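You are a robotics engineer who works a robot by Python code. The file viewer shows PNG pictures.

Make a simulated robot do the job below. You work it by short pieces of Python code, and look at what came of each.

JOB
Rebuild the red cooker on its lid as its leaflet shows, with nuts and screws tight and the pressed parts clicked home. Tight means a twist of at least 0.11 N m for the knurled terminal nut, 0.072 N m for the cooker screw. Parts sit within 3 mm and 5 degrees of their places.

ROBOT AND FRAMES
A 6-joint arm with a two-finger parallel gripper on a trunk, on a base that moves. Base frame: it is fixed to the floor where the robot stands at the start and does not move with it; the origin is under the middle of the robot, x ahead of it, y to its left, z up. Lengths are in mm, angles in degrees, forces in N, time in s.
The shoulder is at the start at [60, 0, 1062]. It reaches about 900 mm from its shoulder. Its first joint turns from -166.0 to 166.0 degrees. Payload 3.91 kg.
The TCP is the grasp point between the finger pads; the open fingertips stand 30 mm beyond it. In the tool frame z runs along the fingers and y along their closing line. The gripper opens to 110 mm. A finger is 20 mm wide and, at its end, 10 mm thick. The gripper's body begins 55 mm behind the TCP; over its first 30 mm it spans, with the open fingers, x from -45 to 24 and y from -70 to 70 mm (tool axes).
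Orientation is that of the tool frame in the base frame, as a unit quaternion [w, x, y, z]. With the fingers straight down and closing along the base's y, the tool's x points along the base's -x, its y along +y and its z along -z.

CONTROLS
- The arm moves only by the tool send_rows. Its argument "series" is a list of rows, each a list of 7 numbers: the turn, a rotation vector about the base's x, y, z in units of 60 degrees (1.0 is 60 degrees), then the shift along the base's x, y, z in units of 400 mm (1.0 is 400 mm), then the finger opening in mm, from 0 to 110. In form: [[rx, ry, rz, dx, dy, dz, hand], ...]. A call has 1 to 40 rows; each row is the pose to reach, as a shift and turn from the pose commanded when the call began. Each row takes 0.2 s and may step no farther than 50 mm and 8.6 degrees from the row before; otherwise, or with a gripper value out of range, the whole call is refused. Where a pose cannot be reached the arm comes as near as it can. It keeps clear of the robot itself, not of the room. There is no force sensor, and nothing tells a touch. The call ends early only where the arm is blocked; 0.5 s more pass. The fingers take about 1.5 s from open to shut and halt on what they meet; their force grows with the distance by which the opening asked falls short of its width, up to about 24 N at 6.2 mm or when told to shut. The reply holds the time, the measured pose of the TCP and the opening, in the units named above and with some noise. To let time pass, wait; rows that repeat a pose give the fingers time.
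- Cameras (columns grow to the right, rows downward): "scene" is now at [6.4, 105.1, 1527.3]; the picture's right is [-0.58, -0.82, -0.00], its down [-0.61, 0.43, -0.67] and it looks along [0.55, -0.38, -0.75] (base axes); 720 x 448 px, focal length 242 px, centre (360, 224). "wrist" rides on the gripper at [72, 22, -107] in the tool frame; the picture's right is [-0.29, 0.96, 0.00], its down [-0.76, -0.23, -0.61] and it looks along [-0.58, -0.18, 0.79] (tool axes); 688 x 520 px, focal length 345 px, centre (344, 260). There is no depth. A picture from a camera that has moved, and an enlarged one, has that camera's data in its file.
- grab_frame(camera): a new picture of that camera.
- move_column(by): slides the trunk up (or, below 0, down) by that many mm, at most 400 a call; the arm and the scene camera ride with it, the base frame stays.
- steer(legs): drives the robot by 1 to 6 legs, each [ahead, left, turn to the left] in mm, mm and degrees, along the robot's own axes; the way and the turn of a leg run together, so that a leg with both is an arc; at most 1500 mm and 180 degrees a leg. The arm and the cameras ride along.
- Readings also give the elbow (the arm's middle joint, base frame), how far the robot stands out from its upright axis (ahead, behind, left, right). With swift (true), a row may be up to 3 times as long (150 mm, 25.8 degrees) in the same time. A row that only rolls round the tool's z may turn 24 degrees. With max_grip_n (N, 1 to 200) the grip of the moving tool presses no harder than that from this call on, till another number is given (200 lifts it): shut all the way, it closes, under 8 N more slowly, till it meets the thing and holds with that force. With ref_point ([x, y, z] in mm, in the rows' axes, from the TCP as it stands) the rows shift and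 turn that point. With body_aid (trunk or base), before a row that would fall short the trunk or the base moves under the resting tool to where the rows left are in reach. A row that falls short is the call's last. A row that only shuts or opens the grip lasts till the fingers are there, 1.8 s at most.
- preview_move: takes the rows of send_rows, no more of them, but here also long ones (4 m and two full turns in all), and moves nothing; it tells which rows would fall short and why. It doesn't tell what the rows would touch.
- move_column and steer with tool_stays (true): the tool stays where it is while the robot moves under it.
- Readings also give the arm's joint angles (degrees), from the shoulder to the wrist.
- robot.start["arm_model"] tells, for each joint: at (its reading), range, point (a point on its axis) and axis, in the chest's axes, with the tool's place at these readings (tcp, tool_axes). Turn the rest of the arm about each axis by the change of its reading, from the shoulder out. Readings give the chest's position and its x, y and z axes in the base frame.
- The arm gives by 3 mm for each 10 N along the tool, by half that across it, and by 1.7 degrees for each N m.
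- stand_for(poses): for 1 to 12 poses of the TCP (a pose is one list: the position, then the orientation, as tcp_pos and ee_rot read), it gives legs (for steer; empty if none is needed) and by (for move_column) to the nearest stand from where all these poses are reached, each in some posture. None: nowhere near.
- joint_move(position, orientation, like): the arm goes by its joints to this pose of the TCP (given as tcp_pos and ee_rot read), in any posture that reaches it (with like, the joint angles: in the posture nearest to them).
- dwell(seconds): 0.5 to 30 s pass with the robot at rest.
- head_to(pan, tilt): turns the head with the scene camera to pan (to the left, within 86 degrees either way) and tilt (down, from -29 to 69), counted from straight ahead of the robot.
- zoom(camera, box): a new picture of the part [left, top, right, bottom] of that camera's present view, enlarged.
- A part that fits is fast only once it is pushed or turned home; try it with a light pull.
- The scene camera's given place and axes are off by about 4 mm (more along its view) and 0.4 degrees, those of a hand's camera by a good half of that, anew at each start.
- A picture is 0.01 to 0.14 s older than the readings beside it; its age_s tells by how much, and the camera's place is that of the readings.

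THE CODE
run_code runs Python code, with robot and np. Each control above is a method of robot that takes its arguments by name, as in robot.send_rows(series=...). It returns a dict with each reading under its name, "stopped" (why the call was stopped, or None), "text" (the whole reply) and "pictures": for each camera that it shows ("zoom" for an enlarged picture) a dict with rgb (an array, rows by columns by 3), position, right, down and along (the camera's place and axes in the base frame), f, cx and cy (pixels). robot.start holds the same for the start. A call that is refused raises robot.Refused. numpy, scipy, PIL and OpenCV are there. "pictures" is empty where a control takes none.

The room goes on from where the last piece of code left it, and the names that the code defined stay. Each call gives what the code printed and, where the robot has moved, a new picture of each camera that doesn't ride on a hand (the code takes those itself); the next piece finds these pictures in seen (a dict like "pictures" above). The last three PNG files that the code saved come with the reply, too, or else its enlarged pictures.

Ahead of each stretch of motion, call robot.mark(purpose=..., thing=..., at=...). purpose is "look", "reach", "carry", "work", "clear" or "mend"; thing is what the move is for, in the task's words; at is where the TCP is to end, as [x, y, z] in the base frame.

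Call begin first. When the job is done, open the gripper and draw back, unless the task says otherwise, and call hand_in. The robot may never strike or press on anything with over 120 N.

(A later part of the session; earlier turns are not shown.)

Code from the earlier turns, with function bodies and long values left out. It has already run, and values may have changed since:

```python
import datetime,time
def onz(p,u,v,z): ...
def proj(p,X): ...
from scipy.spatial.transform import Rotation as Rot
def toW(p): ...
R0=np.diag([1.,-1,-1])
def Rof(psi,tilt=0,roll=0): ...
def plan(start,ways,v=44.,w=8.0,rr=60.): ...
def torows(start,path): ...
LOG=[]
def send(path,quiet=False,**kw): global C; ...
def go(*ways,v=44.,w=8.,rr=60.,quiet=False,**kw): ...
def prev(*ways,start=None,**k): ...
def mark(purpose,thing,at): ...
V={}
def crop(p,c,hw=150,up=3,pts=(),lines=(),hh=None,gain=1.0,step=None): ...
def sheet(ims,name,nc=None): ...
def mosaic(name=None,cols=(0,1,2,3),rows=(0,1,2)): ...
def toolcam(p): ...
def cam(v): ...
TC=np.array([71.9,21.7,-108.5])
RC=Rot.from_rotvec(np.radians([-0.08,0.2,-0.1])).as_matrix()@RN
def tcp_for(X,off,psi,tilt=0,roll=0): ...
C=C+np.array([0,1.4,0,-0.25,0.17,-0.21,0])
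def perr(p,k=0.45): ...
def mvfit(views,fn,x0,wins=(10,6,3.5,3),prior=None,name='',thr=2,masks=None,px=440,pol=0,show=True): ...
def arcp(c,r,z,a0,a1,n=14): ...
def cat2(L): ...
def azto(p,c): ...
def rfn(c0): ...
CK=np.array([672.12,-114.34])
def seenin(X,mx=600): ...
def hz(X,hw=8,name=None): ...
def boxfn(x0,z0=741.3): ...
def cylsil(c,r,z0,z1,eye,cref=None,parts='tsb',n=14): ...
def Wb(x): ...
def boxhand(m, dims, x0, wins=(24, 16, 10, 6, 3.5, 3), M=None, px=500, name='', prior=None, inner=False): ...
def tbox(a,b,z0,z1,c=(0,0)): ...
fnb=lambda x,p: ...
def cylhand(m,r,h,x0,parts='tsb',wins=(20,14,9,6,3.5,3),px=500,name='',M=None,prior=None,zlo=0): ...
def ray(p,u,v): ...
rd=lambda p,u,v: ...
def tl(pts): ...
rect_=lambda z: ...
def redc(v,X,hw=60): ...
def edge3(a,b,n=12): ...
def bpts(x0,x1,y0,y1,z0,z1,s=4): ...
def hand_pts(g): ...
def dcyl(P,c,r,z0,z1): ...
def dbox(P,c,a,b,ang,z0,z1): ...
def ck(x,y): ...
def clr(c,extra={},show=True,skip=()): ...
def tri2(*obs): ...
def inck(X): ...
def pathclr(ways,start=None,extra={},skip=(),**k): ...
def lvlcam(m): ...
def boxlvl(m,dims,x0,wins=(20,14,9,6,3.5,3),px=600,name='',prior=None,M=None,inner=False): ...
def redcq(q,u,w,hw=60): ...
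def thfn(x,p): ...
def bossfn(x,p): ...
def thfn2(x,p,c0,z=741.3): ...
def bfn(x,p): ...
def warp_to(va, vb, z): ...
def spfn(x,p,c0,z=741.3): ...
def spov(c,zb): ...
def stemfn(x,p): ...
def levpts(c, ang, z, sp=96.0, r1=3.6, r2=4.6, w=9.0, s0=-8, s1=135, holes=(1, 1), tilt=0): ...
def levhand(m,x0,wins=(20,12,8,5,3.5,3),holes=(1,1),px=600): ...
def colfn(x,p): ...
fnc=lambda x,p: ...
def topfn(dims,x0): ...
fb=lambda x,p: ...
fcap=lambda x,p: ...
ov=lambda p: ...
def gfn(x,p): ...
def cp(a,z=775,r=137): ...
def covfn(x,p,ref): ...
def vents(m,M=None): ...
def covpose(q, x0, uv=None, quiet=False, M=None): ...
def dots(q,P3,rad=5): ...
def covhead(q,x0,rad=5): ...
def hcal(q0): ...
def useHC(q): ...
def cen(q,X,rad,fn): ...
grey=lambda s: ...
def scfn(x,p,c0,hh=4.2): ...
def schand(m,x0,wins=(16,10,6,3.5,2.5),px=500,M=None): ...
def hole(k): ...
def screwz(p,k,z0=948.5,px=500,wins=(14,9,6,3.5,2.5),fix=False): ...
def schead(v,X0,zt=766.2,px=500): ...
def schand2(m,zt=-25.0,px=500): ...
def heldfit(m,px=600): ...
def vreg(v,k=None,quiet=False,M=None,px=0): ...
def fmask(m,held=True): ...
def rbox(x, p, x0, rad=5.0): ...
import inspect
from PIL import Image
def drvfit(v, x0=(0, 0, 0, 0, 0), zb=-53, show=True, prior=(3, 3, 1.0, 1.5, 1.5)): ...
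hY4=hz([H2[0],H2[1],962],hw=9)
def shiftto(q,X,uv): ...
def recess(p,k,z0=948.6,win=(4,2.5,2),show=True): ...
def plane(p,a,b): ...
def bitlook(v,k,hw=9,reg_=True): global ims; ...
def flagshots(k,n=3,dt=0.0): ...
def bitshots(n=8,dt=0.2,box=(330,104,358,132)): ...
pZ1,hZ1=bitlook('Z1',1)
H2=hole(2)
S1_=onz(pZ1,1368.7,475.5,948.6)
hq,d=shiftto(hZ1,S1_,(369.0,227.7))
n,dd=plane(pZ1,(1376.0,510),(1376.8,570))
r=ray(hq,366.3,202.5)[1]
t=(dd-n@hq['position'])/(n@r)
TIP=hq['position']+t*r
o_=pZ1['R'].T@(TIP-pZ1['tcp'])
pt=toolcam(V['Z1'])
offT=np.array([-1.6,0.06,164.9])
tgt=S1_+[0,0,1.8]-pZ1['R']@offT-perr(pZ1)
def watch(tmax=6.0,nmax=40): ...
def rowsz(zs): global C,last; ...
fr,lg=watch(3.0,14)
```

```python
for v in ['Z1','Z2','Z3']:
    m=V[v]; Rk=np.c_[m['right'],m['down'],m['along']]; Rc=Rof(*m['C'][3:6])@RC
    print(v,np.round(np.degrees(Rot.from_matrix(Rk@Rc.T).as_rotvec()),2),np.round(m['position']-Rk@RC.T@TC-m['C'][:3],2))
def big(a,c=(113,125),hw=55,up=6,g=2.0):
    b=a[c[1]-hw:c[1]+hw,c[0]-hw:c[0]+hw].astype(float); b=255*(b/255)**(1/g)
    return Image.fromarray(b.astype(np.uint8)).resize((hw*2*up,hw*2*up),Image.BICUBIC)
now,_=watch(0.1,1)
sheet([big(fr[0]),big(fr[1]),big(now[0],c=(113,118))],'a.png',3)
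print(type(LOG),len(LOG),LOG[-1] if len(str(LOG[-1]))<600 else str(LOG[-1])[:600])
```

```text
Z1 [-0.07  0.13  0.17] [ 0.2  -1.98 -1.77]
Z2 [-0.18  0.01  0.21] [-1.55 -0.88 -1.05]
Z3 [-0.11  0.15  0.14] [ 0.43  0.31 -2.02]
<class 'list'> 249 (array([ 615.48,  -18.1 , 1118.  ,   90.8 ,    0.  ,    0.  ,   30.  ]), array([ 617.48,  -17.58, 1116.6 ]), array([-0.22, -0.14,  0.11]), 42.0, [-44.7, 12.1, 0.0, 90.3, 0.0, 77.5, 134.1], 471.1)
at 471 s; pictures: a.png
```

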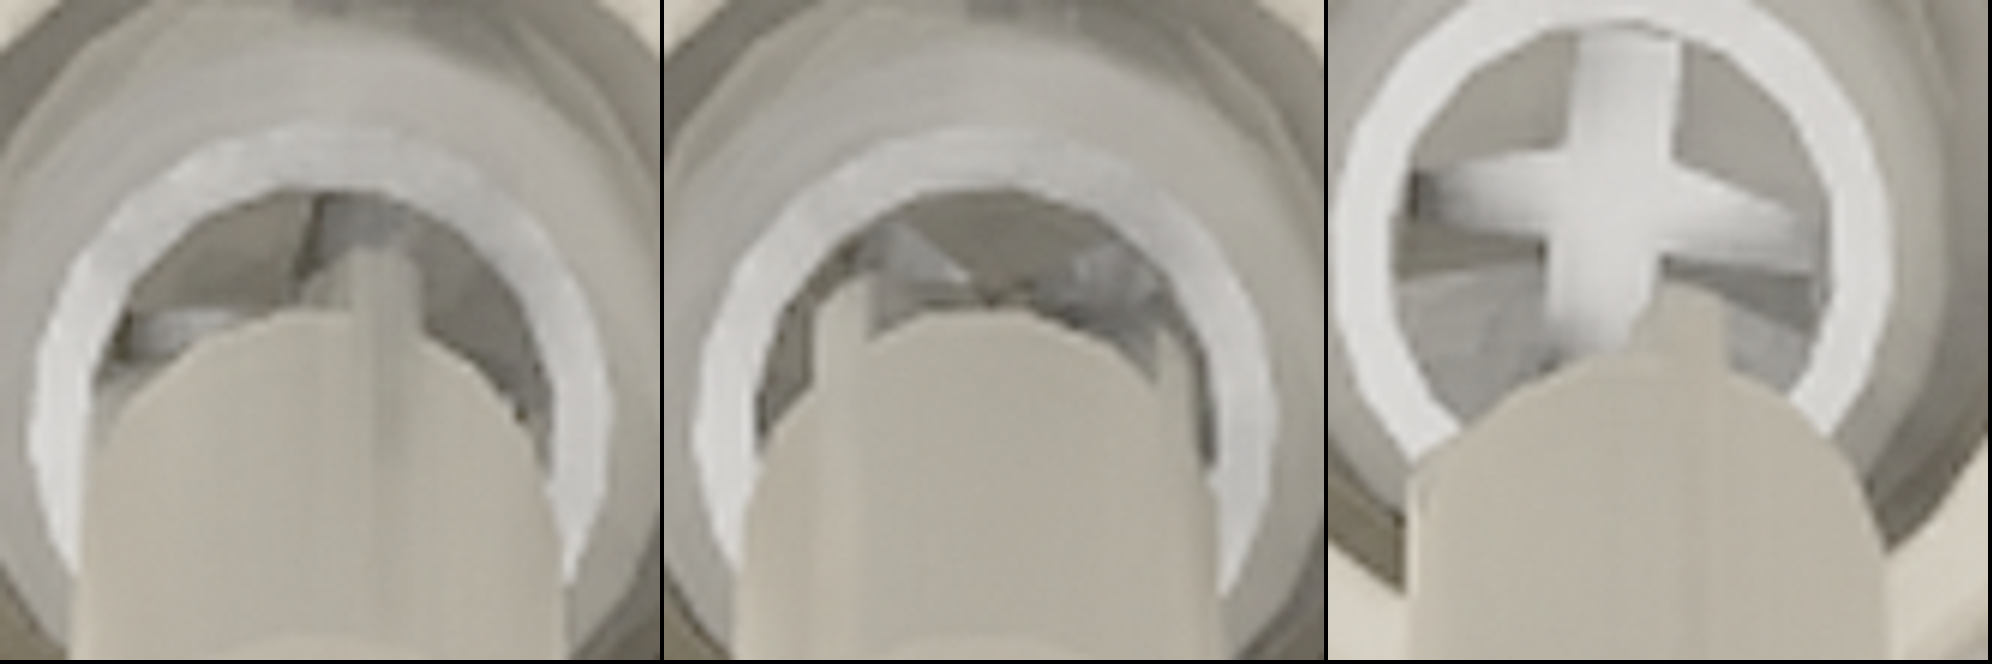

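```python
def watch2(nmax=12,ystop=0.55):
    out=[]; log=[]; Rc=Rof(*C[3:6])@RC; hits=0
    for i in range(nmax):
        z=robot.zoom(camera='wrist',box=[310,95,378,146])['pictures']['zoom']; q=toW(z); Rk=np.c_[q['right'],q['down'],q['along']]
        tcp=q['position']-Rk@RC.T@TC
        log.append(np.r_[i,np.degrees(Rot.from_matrix(Rk@Rc.T).as_rotvec()),tcp-C[:3],z.get('age_s',0)])
        a=z['rgb']; H_,W_=a.shape[:2]; out.append(a[H_//2-100:H_//2+130,W_//2-110:W_//2+120].copy())
        hits+=log[-1][3]>ystop
        if hits>=3: break
    return out,np.array(log)
mark('work','cooker screw',[615.3,-18.1,1102])
go(dict(f=615.3,l=-18.1,z=1107,v=5),dict(z=1102,v=2),rr=0.5)
fr2,lg2=watch2(12)
go(dict(z=1106.5,v=4))
print(np.round(lg2,2))
sheet([big(a,hw=52,up=3) for a in fr2],'b.png',6)
```

```text
t 472.6 cmd [ 615.3  -18.1 1102.    90.8    0.     0.    30. ] | err [ 1.56 -0.03  3.6 ] rot [-0.1   0.06  0.11] | w 42.0 | j [-44.6, 12.8, 0.0, 91.6, 0.1, 75.7, 134.0] | trunk 88.0 | stop None
t 474.0 cmd [ 615.3  -18.1 1106.5   90.8    0.     0.    30. ] | err [ 1.38  0.11 -0.7 ] rot [-0.22 -0.14  0.11] | w 42.0 | j [-44.7, 12.6, 0.0, 91.6, 0.0, 75.8, 134.1] | trunk 88.0 | stop None
[[ 0.   -0.13  0.22  0.28  0.21 -1.8   3.94  0.04]
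 [ 1.   -0.13  0.22  0.39  0.22 -1.8   3.94  0.04]
 [ 2.   -0.02  0.24  0.44 -0.95  0.03  1.91  0.04]
 [ 3.   -0.02  0.25  0.56 -0.95  0.03  1.92  0.05]
 [ 4.   -0.03  0.32  0.68 -1.18 -1.73  2.56  0.04]
 [ 5.   -0.03  0.33  0.86 -1.15 -1.65  2.56  0.04]]
at 474 s; pictures: scene, b.png
```

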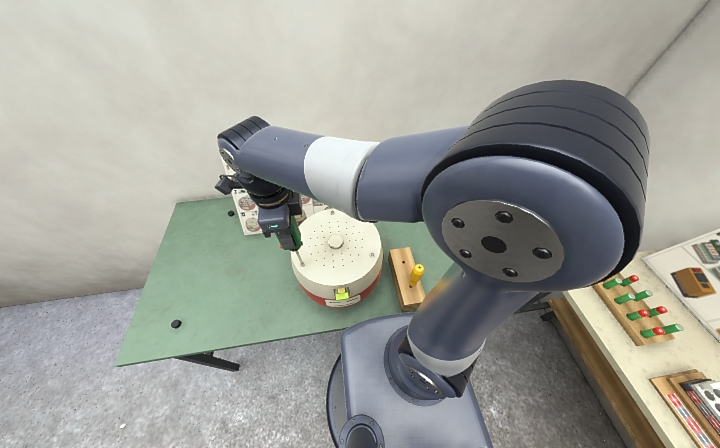

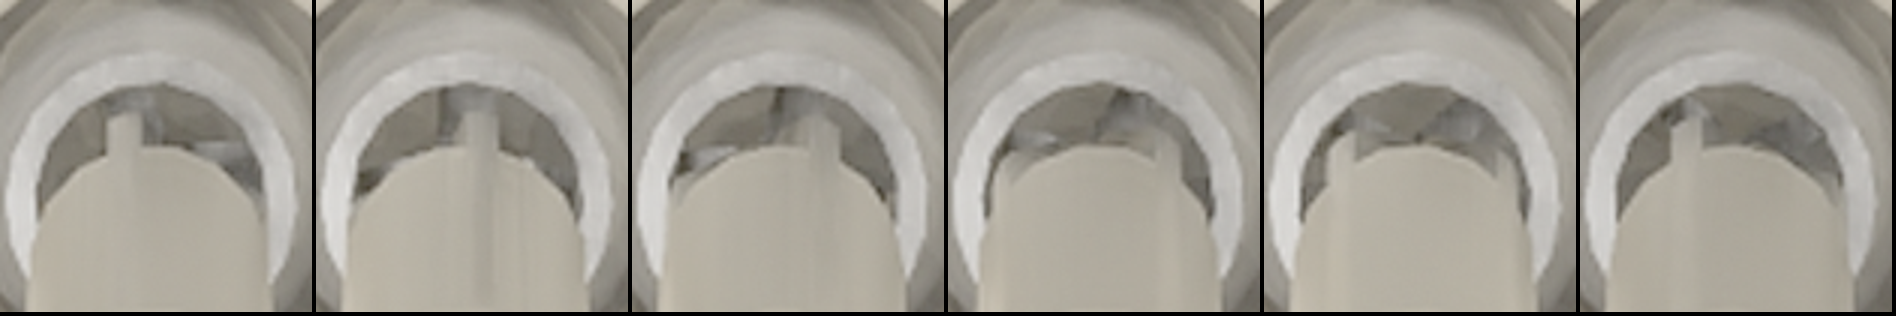

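```python
now,lgn=watch2(1); print(np.round(lgn,2))
sheet([big(fr2[-1],hw=52,up=5),big(now[0],hw=52,up=5)],'b.png',2)
pZ4,hZ4=bitlook('Z4',1)
ims=[]; drvfit('Z4'); sheet(ims,'c.png',1)
```

```text
[[ 0.   -0.22  0.14  0.11 -1.33 -2.09 -1.58  0.03]]
Z4 tcp [ 616.08  -18.28 1105.68] true-cmd [ 0.78 -0.18 -0.82] rot [-0.2   0.16  0.18] vents 17 collar 0 0.00 rim 103 0.32
tip [615.71 -20.46 940.79] vs hole [-0.06 -0.04  0.09]
at 474 s; pictures: b.png, a.png, c.png
```

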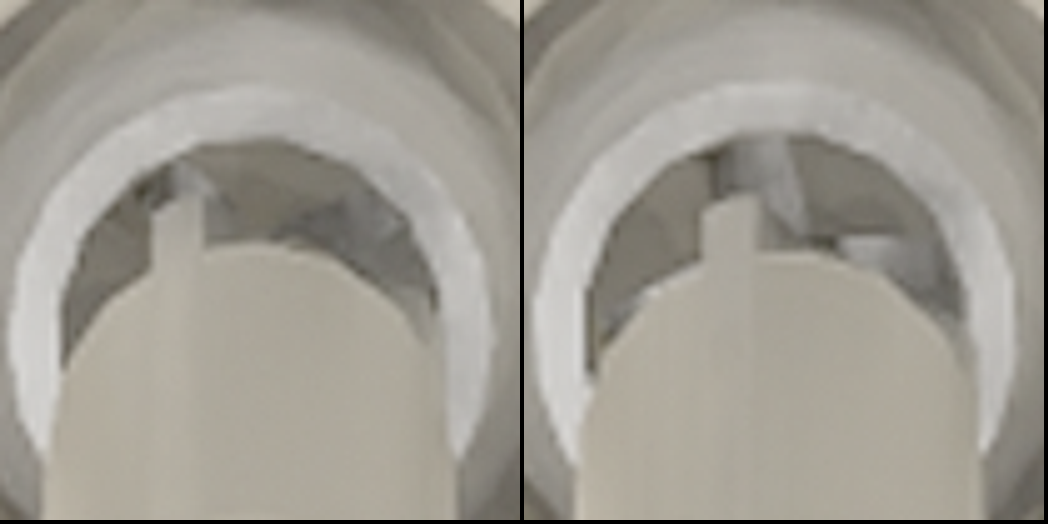

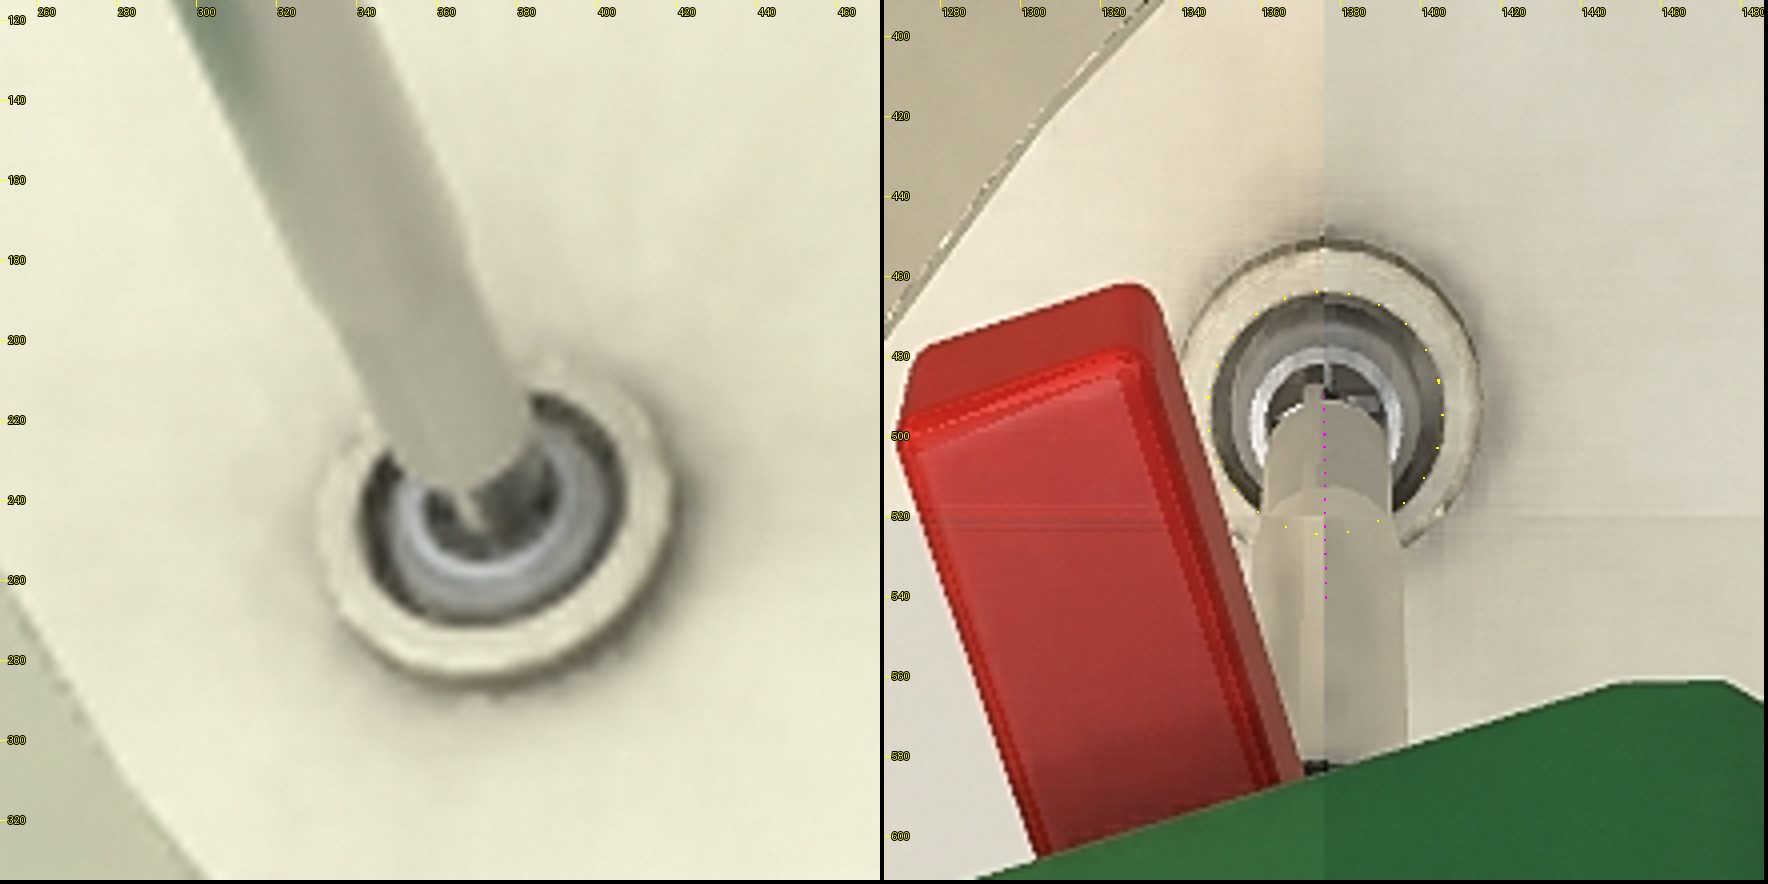

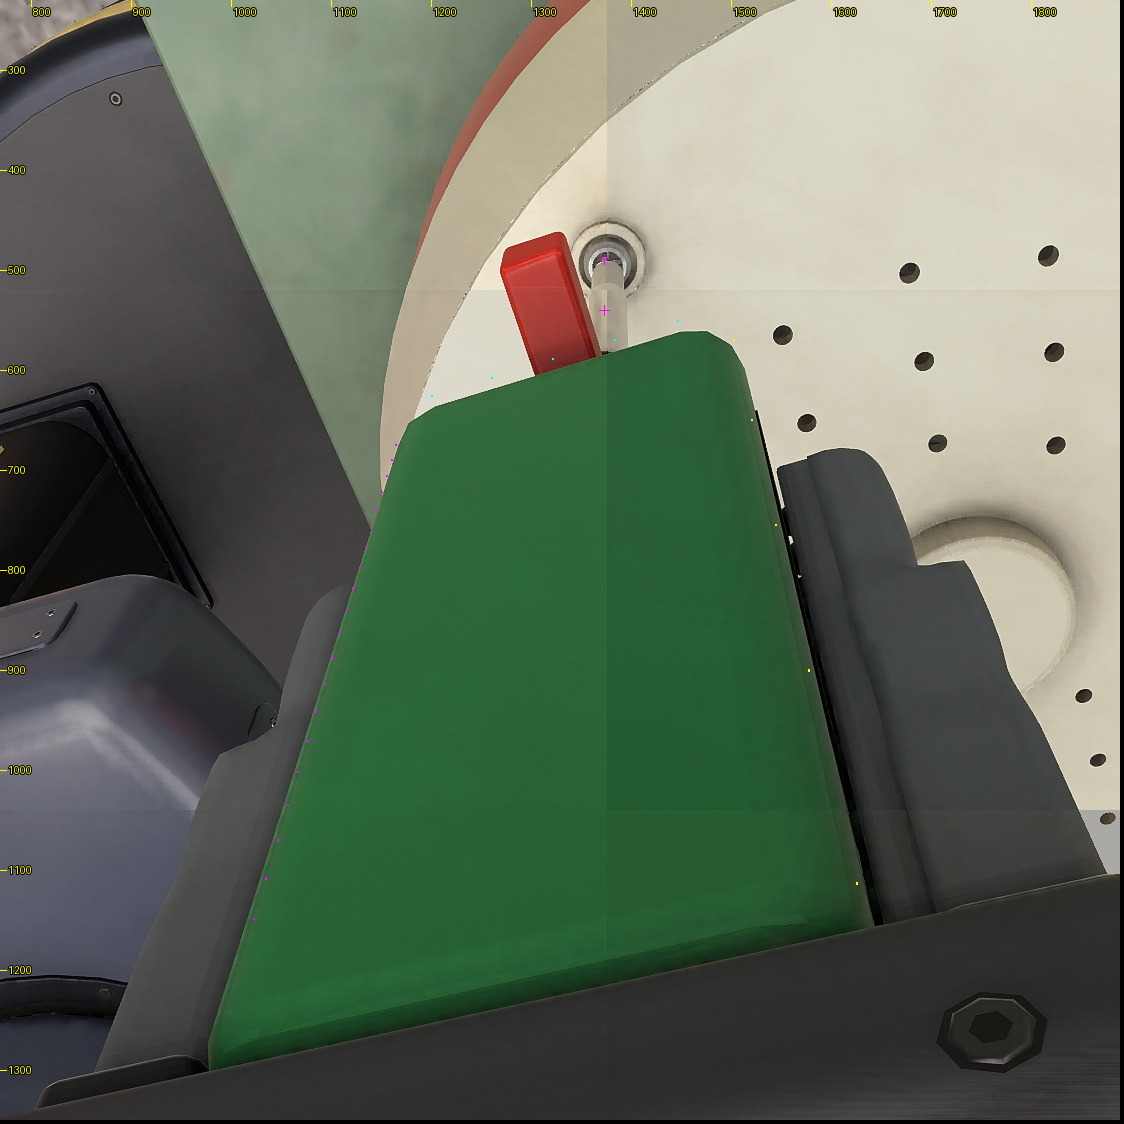

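```python
offT=np.array([-1.75,0.06,164.3])
H0=hole(0); tg=tcp_for([H0[0],H0[1],957.5],offT,90.8); print(tg)
mark('carry','electric screwdriver',tg)
ways=[dict(z=1122,v=10),dict(z=1135,v=20),dict(f=tg[0],l=tg[1],z=1135),dict(z=tg[2],v=12)]
prev(*ways,rr=14)
go(*ways,rr=14)
pZ5,hZ5=bitlook('Z5',0)
H1=hole(1); h1_=hz([H1[0],H1[1],946],hw=9); h2_=hz([H2[0],H2[1],946],hw=9)
sheet([crop(h1_,np.array([H1[0],H1[1],946]),hw=80,up=5,step=20),crop(h2_,np.array([H2[0],H2[1],946]),hw=80,up=5,step=20)],'b.png',2)
```

```text
[ 781.9  -111.26 1121.8 ]
9 rows: every row is in reach
t 476.7 cmd [ 781.9  -111.26 1121.8    90.8     0.      0.     30.  ] | err [ 1.14  0.71 -1.9 ] rot [-0.22 -0.14  0.11] | w 42.0 | j [-21.2, 25.6, 0.0, 72.7, 0.0, 81.8, 110.7] | trunk 88.0 | stop None
Z5 tcp [ 781.66 -110.98 1119.72] true-cmd [-0.25  0.29 -2.08] rot [-0.12  0.07  0.17] vents 30 collar 0 0.00 rim 107 0.51
tip [ 781.53 -113.06  955.43] vs hole [-0.45 -0.04 14.73]
at 477 s; pictures: scene, a.png, b.png
```

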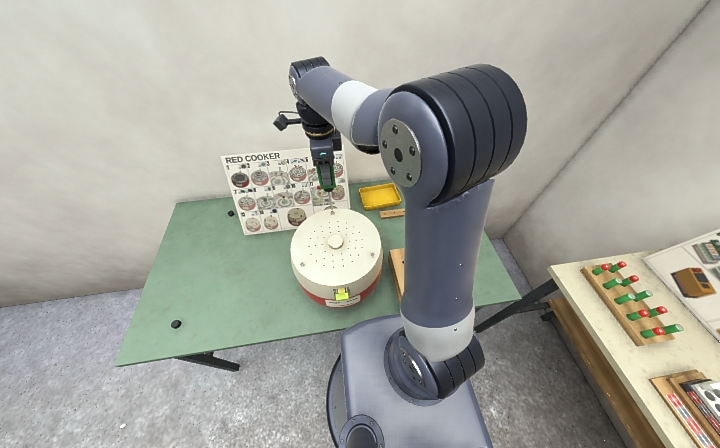

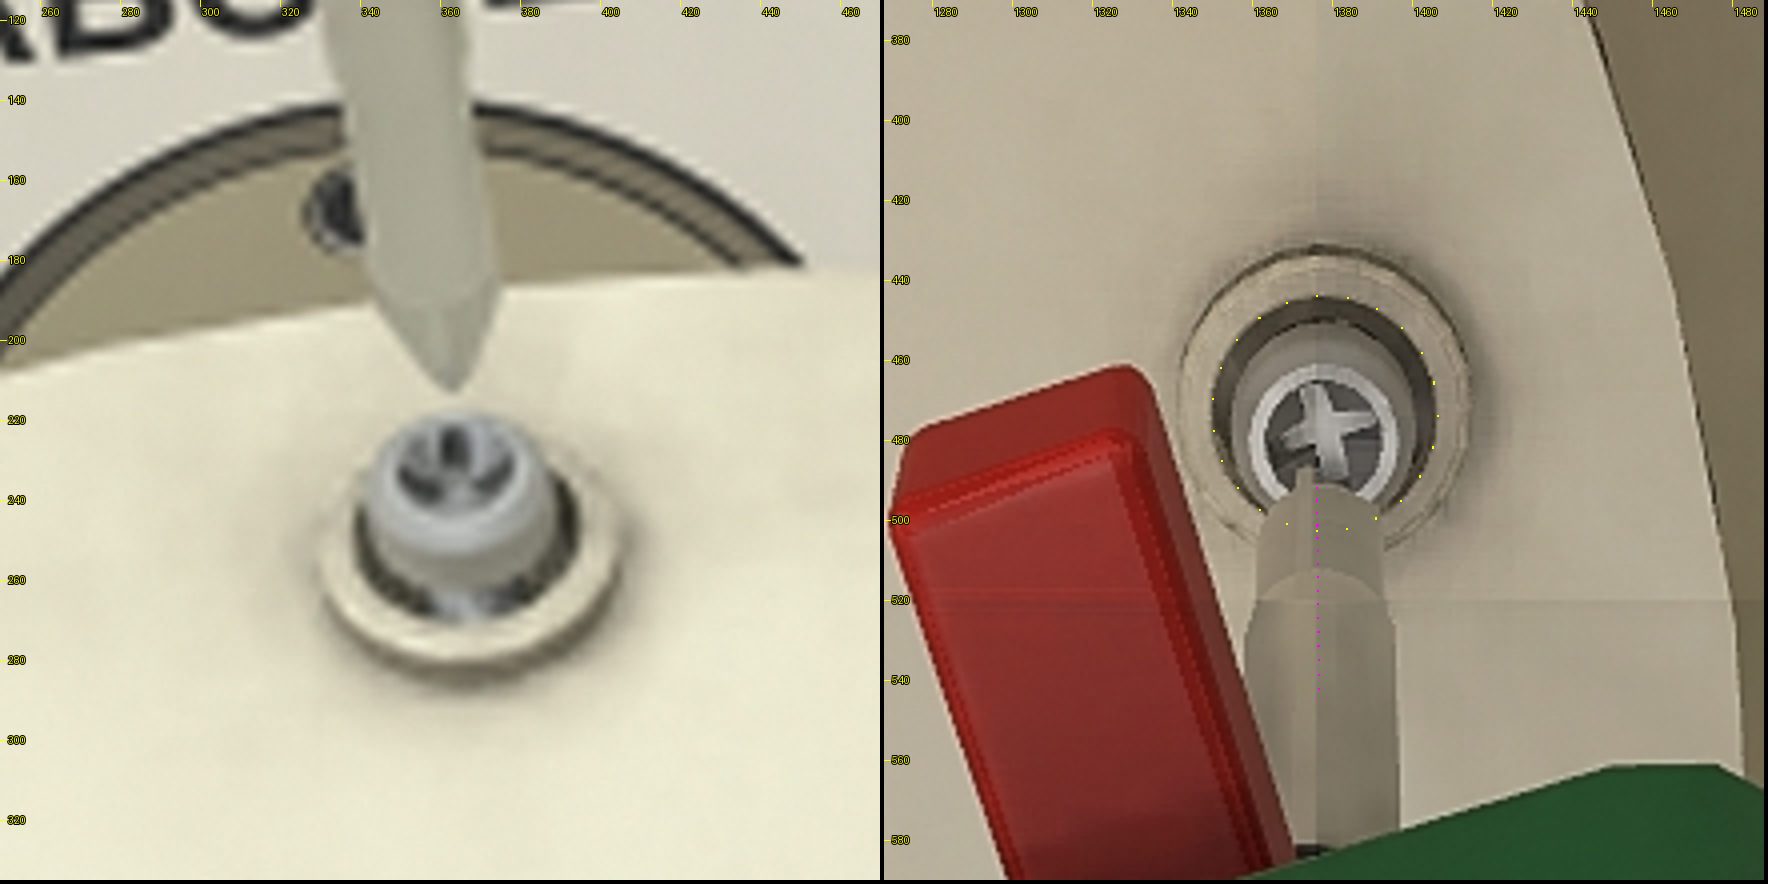

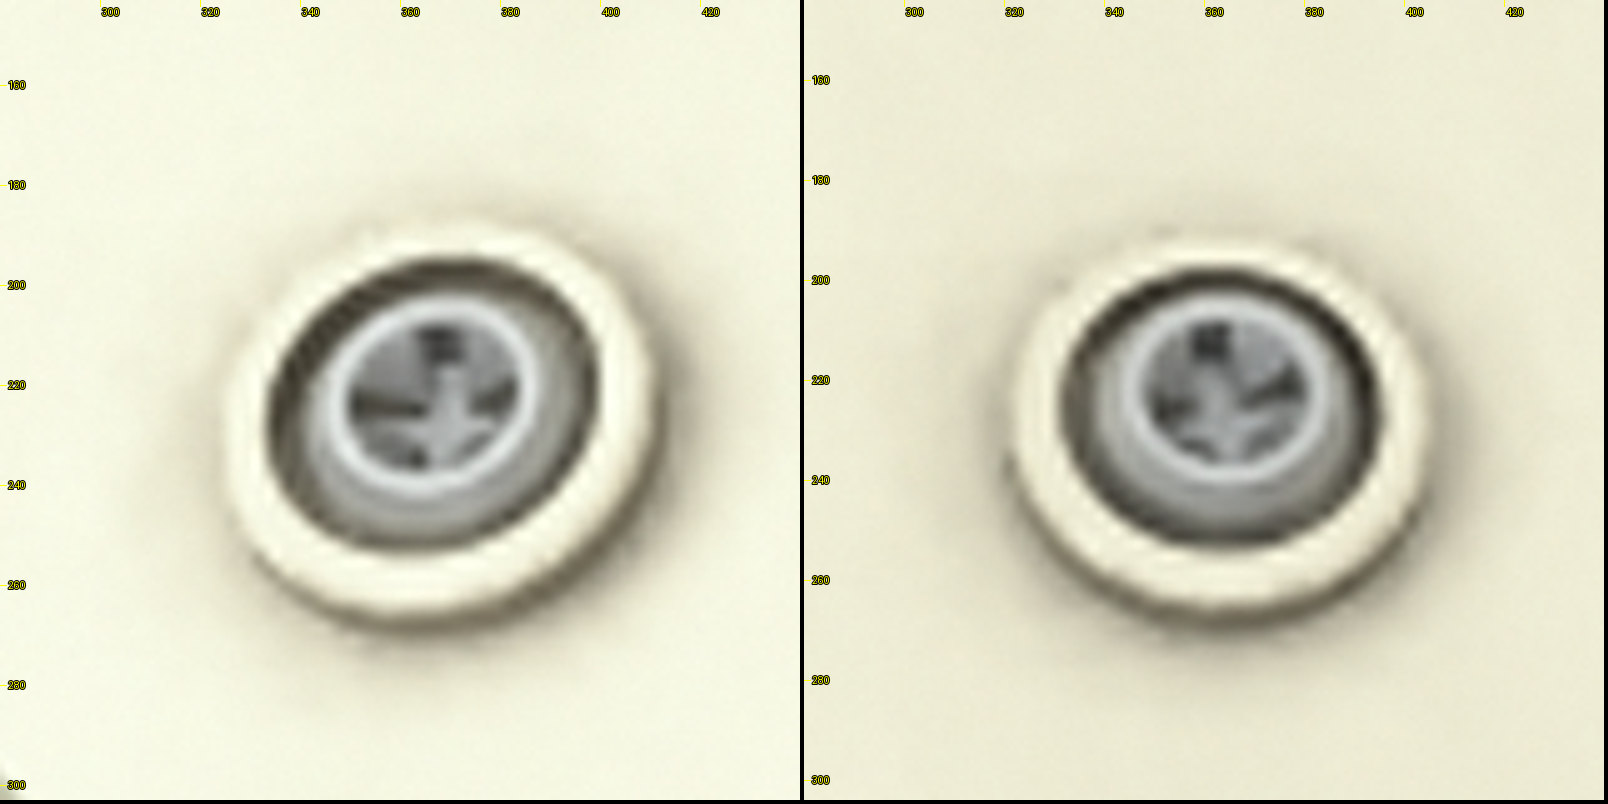

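```python
def headz(h,k,z0,dxy=(0,0),name=''):
    H=hole(k); Z=[np.zeros(h['rgb'].shape[:2],np.uint8)]; a=azto(h,H)
    # collar first (near half of the inner rim and of the foot), then the recess rim
    x=mvfit([h],lambda x,p: cat2([arcp(x[:2],5.57,943.7,a-100,a+100,30),arcp(x[:2],7.45,940.7,a-60,a+60,12)]),H[:2],wins=(10,6,3,2.5),masks=Z,name='collar',show=False)
    y=mvfit([h],lambda y,p: cat2([arcp(x[:2]+np.array(dxy)+y[1]*np.array([-np.sin(np.radians(a)),np.cos(np.radians(a))]),2.9,y[0],0,359,40)]),[z0,0],wins=(2.5,2,2),masks=Z,name=name+' recess',show=False)
    c=x[:2]+np.array(dxy)+y[1]*np.array([-np.sin(np.radians(a)),np.cos(np.radians(a))])
    ims.append(crop(h,np.array([x[0],x[1],945]),hw=55,up=4,step=20,lines=[(arcp(x[:2],5.57,943.7,0,359,30)[0],0),(arcp(c,2.9,y[0],0,359,24)[0],2)]))
ims=[]
headz(hY4,2,948.6,name='2 before'); headz(h2_,2,944.8,name='2 after'); headz(hZ1,1,948.6,name='1 before'); headz(h1_,1,944.5,name='1 after')
sheet(ims,'a.png',4)
```

```text
collar [ 619.76 -211.45] inl 41/42 med 0.26
2 before recess [948.69   0.13] inl 40/40 med 0.48
collar [ 619.64 -211.46] inl 42/42 med 0.25
2 after recess [944.79   0.14] inl 40/40 med 0.47
collar [616.74 -21.07] inl 42/42 med 0.49
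1 before recess [948.23   0.11] inl 40/40 med 0.26
collar [616.76 -21.04] inl 41/42 med 0.26
1 after recess [944.16   0.1 ] inl 40/40 med 0.28
at 477 s; pictures: a.png
```

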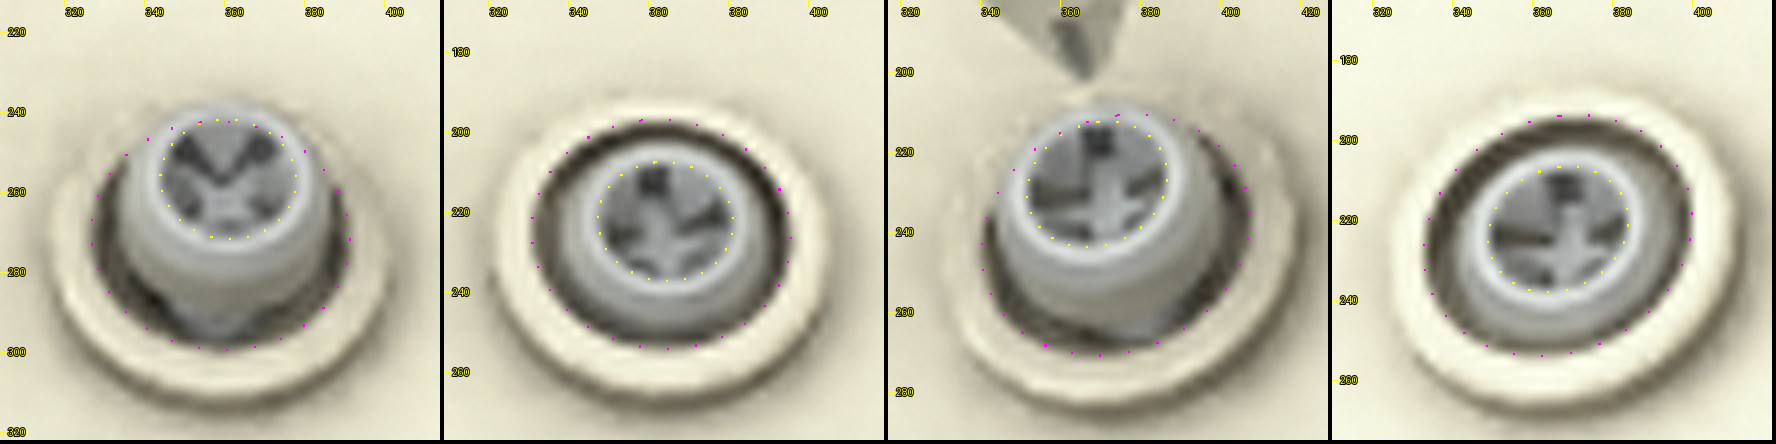

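```python
S0_=onz(pZ5,1378,480.3,948.6); print(S0_,S0_-hole(0))
tgt=S0_-pZ5['R']@offT-perr(pZ5,0.6); print(tgt)
mark('work','cooker screw',[tgt[0],tgt[1],1102])
go(dict(f=tgt[0],l=tgt[1]+0.1,z=1115,v=4),dict(z=1110,v=2.5),dict(z=1106,v=2),dict(z=1102,v=0.3),rr=0.5)
fr3,lg3=watch2(24,0.5)
go(dict(z=1106.8,v=5))
print(np.round(lg3,2))
now,lgn=watch2(1); print(np.round(lgn,2))
sheet([big(a,hw=52,up=3) for a in (fr3[-11:]+now)],'b.png',6)
pZ6,hZ6=bitlook('Z6',0)
```

```text
[ 781.94 -112.91  948.6 ] [-0.05  0.11  7.9 ]
[ 782.33 -111.   1114.06]
t 480.9 cmd [ 782.33 -110.9  1102.     90.8     0.      0.     30.  ] | err [0.89 0.21 4.6 ] rot [-0.12 -0.2   0.11] | w 42.0 | j [-21.2, 26.1, 0.0, 74.2, 0.0, 79.6, 110.6] | trunk 88.0 | stop None
t 483.1 cmd [ 782.33 -110.9  1106.8    90.8     0.      0.     30.  ] | err [ 1.11 -0.24  0.1 ] rot [-0.06 -0.1   0.11] | w 42.0 | j [-21.2, 26.2, 0.0, 74.1, 0.0, 79.7, 110.6] | trunk 88.0 | stop None
[[ 0.   -0.06  0.08  0.2  -1.08 -1.67  2.91  0.05]
 [ 1.   -0.07  0.06  0.2  -1.08 -1.83  2.71  0.03]
 [ 2.   -0.1   0.06  0.19 -1.08 -1.88  2.64  0.04]
 [ 3.   -0.12  0.09  0.19 -1.14 -1.92  2.48  0.05]
 [ 4.   -0.13  0.02  0.23 -2.41 -0.23  3.27  0.03]
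 [ 5.   -0.12  0.04  0.23 -2.49 -0.11  3.16  0.05]
 [ 6.   -0.1   0.05  0.23 -2.49 -0.07  3.13  0.05]
 [ 7.   -0.08  0.03  0.23 -2.46 -0.04  3.01  0.05]
 [ 8.   -0.07  0.02  0.23 -2.39 -0.12  2.98  0.06]
 [ 9.   -0.08 -0.    0.23 -2.35 -0.13  2.89  0.02]
 [10.   -0.09 -0.01  0.23 -2.34 -0.15  2.81  0.03]
 [11.   -0.11 -0.01  0.23 -2.35 -0.19  2.73  0.03]
 [12.    0.05  0.11  0.22 -2.05  0.17  3.87  0.02]
 [13.    0.04  0.14  0.22 -2.09  0.15  3.8   0.04]
 [14.    0.05  0.16  0.22 -2.05  0.2   3.7   0.05]
 [15.    0.08  0.15  0.28 -1.97  0.25  3.65  0.03]
 [16.    0.08  0.16  0.41 -1.94  0.25  3.66  0.04]
 [17.   -0.1   0.14  0.68 -1.26 -1.27  3.38  0.02]
 [18.   -0.11  0.15  0.84 -1.2  -1.3   3.39  0.03]
 [19.   -0.01  0.26  0.94 -0.85  0.21  3.19  0.04]]
[[ 0.   -0.09  0.19  0.25 -0.46 -0.37 -2.22  0.03]]
Z6 tcp [ 781.88 -110.73 1106.48] true-cmd [-0.45  0.17 -0.32] rot [-0.07  0.06  0.14] vents 32 collar 0 0.00 rim 107 0.69
tip [ 781.8  -112.69  942.18] vs hole [-0.19  0.33  1.48]
at 483 s; pictures: scene, b.png, a.png
```

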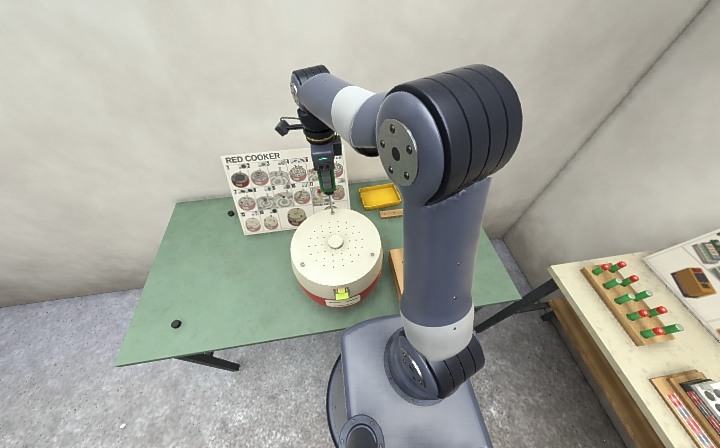

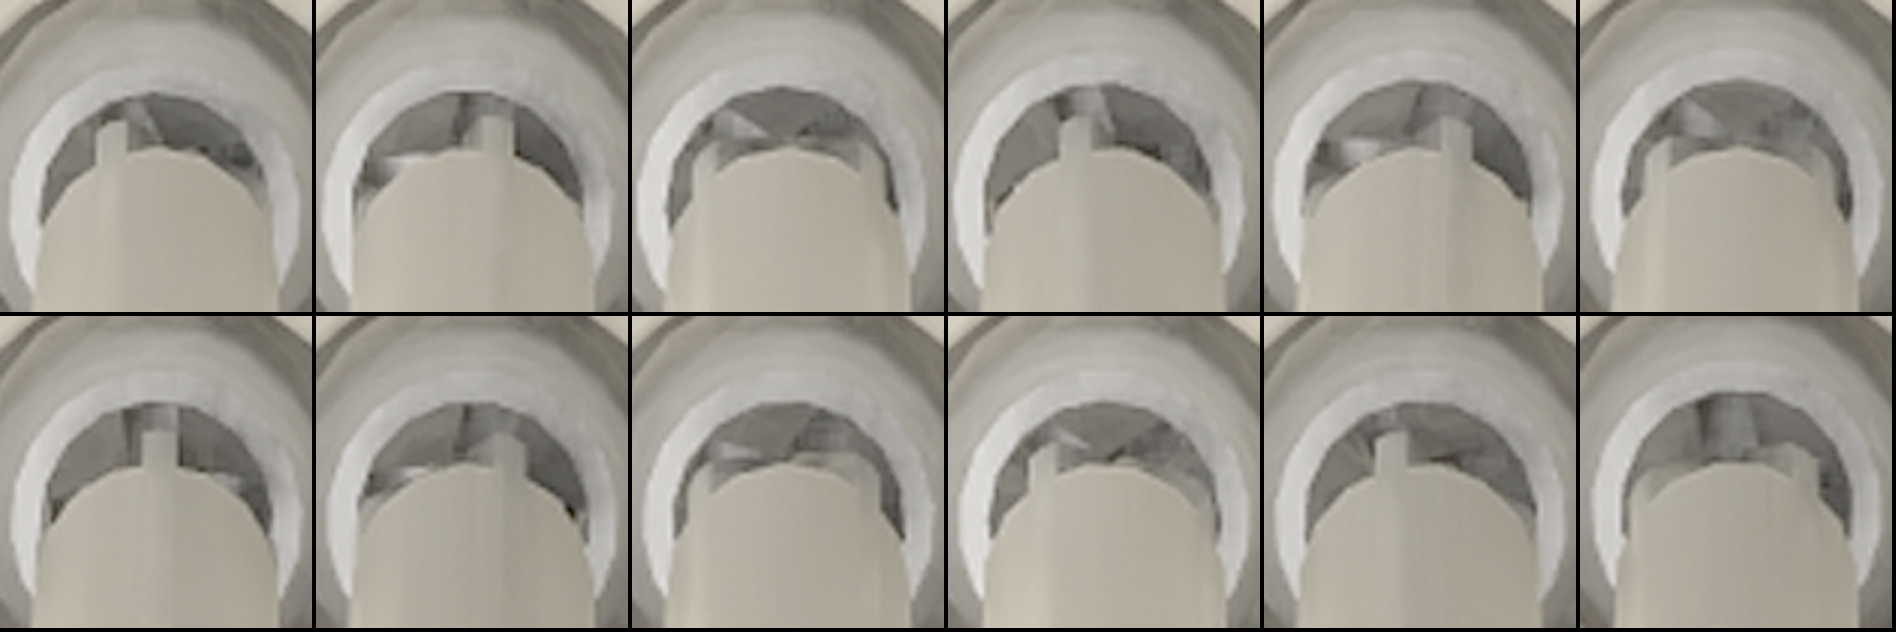

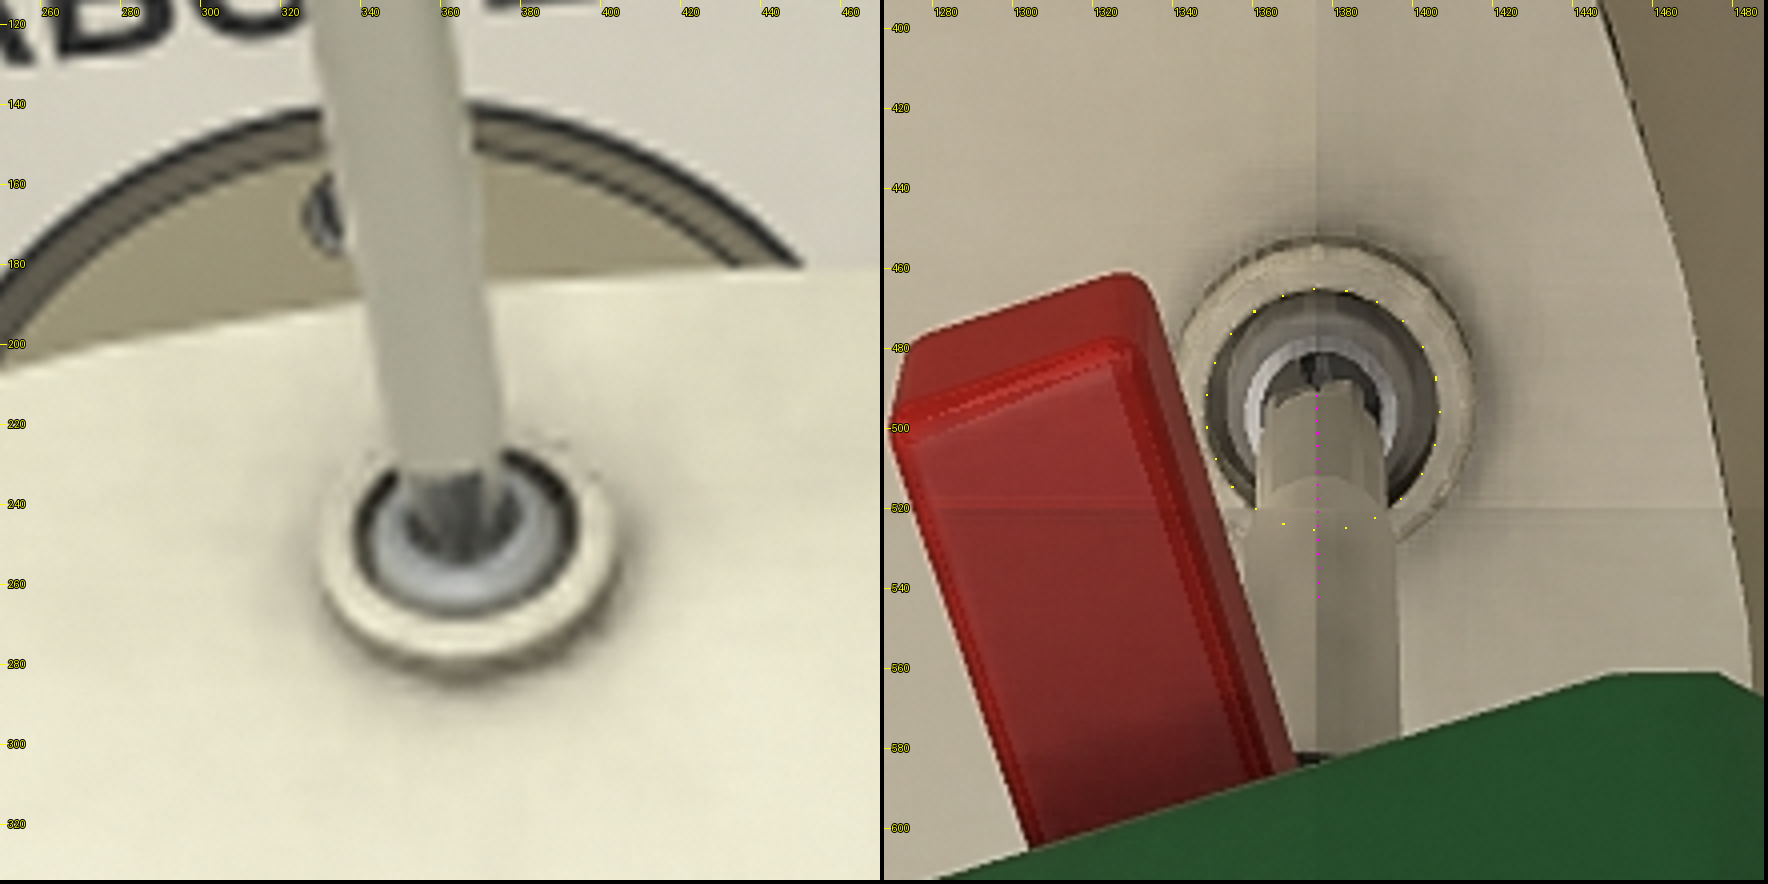

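```python
DH=np.array([647.2,-325.7,813.2])
tg=tcp_for(DH+[0,0,12],offT,90.8,0.5); print(tg)
ways=[dict(z=1120,v=10),dict(z=1134,v=20),dict(f=672,l=-290,z=1134),dict(f=tg[0],l=tg[1],z=1075,tilt=0.5),dict(z=tg[2],v=22)]
P_=np.array(plan(C,ways,rr=30)); 
for s in P_:
    T=s[:3]+Rof(*s[3:6])@offT; print(np.round(T,1), round(np.hypot(*(T[:2]-CK[:2])),1))
prev(*ways,rr=30)
```

```text
[ 647.14 -325.38  989.51]
[ 782.4 -112.6  945.6] 110.3
[ 782.4 -112.6  955.3] 110.3
[ 775.6 -123.7  968.9] 103.9
[ 754.3 -158.2  969.7] 93.2
[ 732.3 -194.   969.7] 99.9
[ 710.2 -229.9  969.7] 121.7
[ 688.1 -265.7  969.7] 152.2
[ 667.3 -298.1  956. ] 183.8
[ 653.2 -317.5  923.2] 204.1
[ 647.7 -325.   894. ] 212.0
[ 647.2 -325.7  871.8] 212.8
[ 647.2 -325.7  850.8] 212.8
[ 647.2 -325.7  831.9] 212.8
[ 647.2 -325.7  825.2] 212.8
14 rows: every row is in reach
at 483 s; pictures: scene
```

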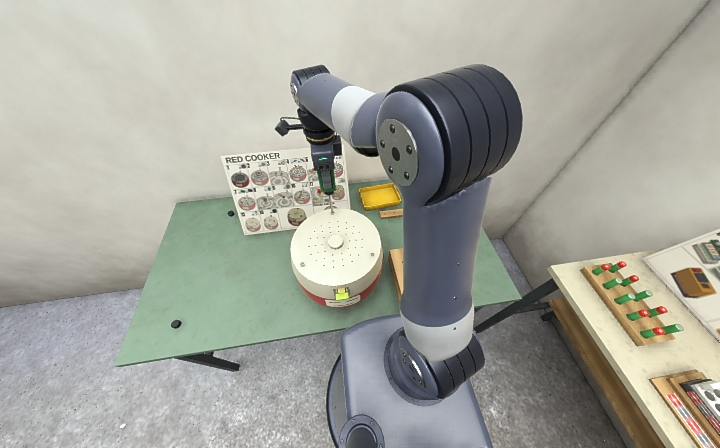

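```python
mark('carry','electric screwdriver',[647.1,-325.4,912])
go(*ways,rr=30)
mosaic('Z7'); p=cam('Z7'); h=hz(DH+[0,0,5],hw=9)
T=p['tcp']+p['R']@offT if 'R' in p else None; print(p['tcp'],T)
ims=[crop(h,DH+[0,0,5],hw=110,up=4,step=20,lines=[(arcp(DH[:2],5.5,813.2,0,359,24)[0],2)]),crop(p,DH+[0,0,5],hw=110,up=4,step=20,lines=[(arcp(DH[:2],5.5,813.2,0,359,24)[0],2)],gain=1.5)]
sheet(ims,'a.png',2)
h0_=hz([H0[0],H0[1],946],hw=9); ims=[]; headz(hZ5,0,948.6,name='0 before'); headz(h0_,0,944.6,name='0 after'); sheet(ims,'b.png',2)
```

```text
t 486.8 cmd [ 647.14 -325.38  989.51   90.8     0.5     0.     30.  ] | err [ 2.43 -0.77  1.39] rot [-0.15 -0.09 -0.04] | w 42.0 | j [9.6, 12.4, 0.0, 115.0, 0.4, 52.5, 79.7] | trunk 88.0 | stop None
[ 648.39 -325.87  989.89] [ 648.62 -326.58  825.58]
collar [ 782.78 -113.55] inl 40/42 med 0.25
0 before recess [948.65  -0.06] inl 34/35 med 0.60
collar [ 782.96 -113.53] inl 42/42 med 0.23
0 after recess [944.84  -0.12] inl 26/26 med 0.61
at 487 s; pictures: scene, a.png, b.png
```

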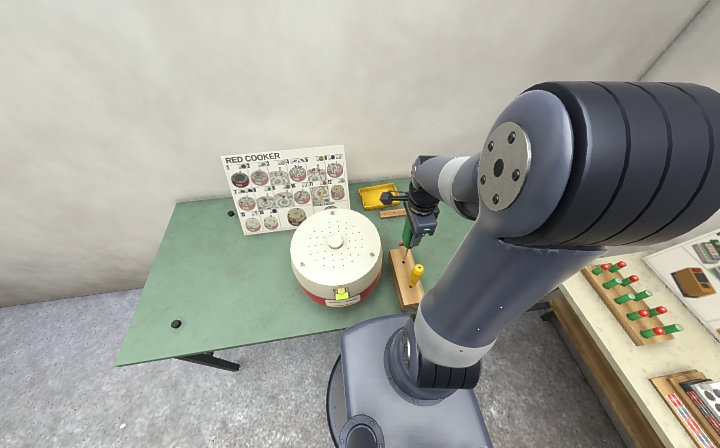

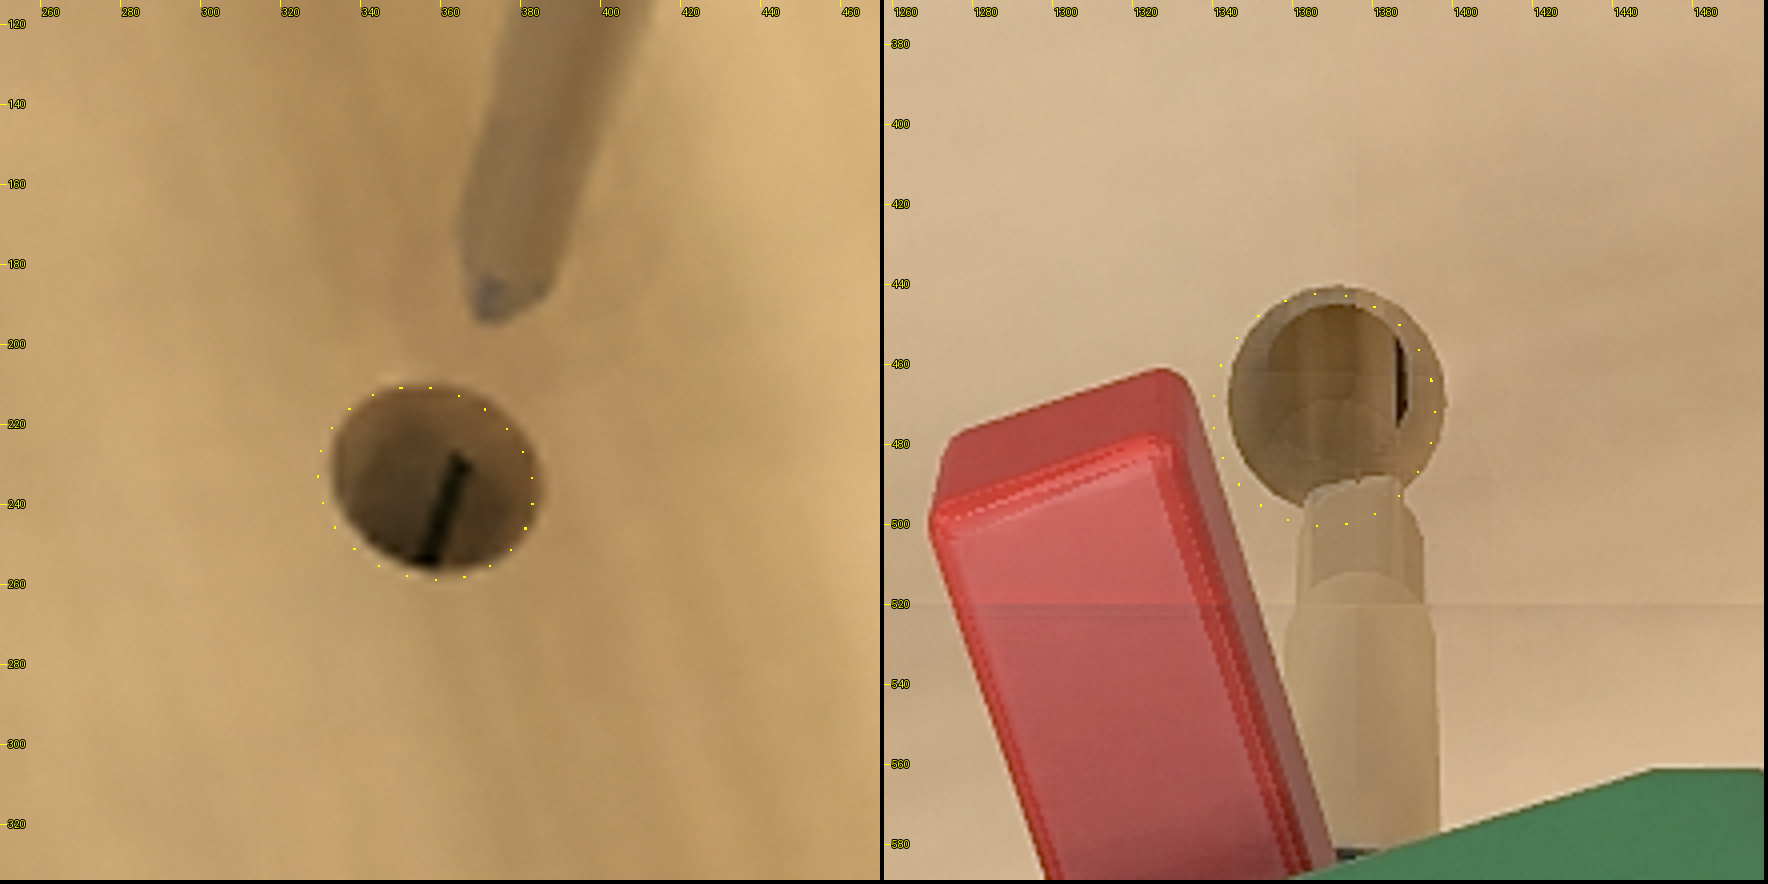

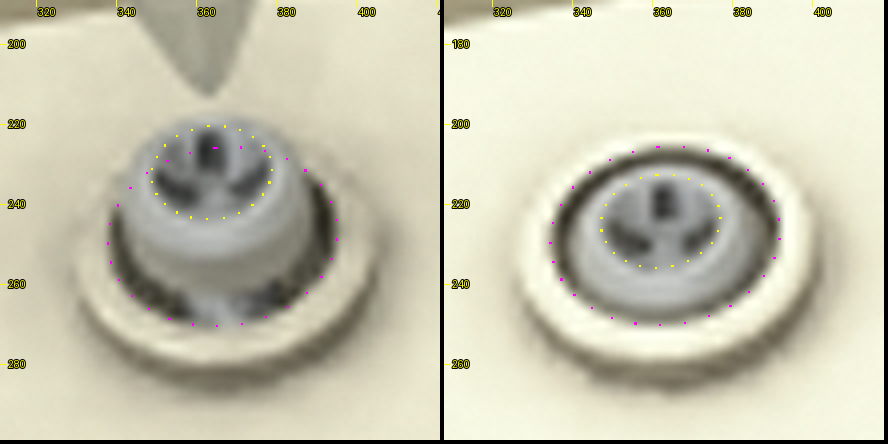

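```python
Hh=onz(p,1371.2,468.2,813.2); print(Hh,'tip-hole',T-Hh)
hq,d=shiftto(h,Hh,(359.3,233.2)); n,dd=plane(p,(1376.8,510),(1377.3,570)); r=ray(hq,373,195)[1]; t=(dd-n@hq['position'])/(n@r); TIP=hq['position']+t*r; print(TIP-Hh)
e=(T-Hh)[:2]; print('cmd if error persists',C[:2]-e,'nominal',tcp_for(Hh,offT,90.8,0.5)[:2])
```

```text
[ 647.99 -325.22  813.2 ] tip-hole [ 0.63 -1.36 12.38]
[ 0.84 -0.88 15.06]
cmd if error persists [ 646.51 -324.03] nominal [ 647.93 -324.91]
at 487 s; pictures: none, as the robot has not moved
```

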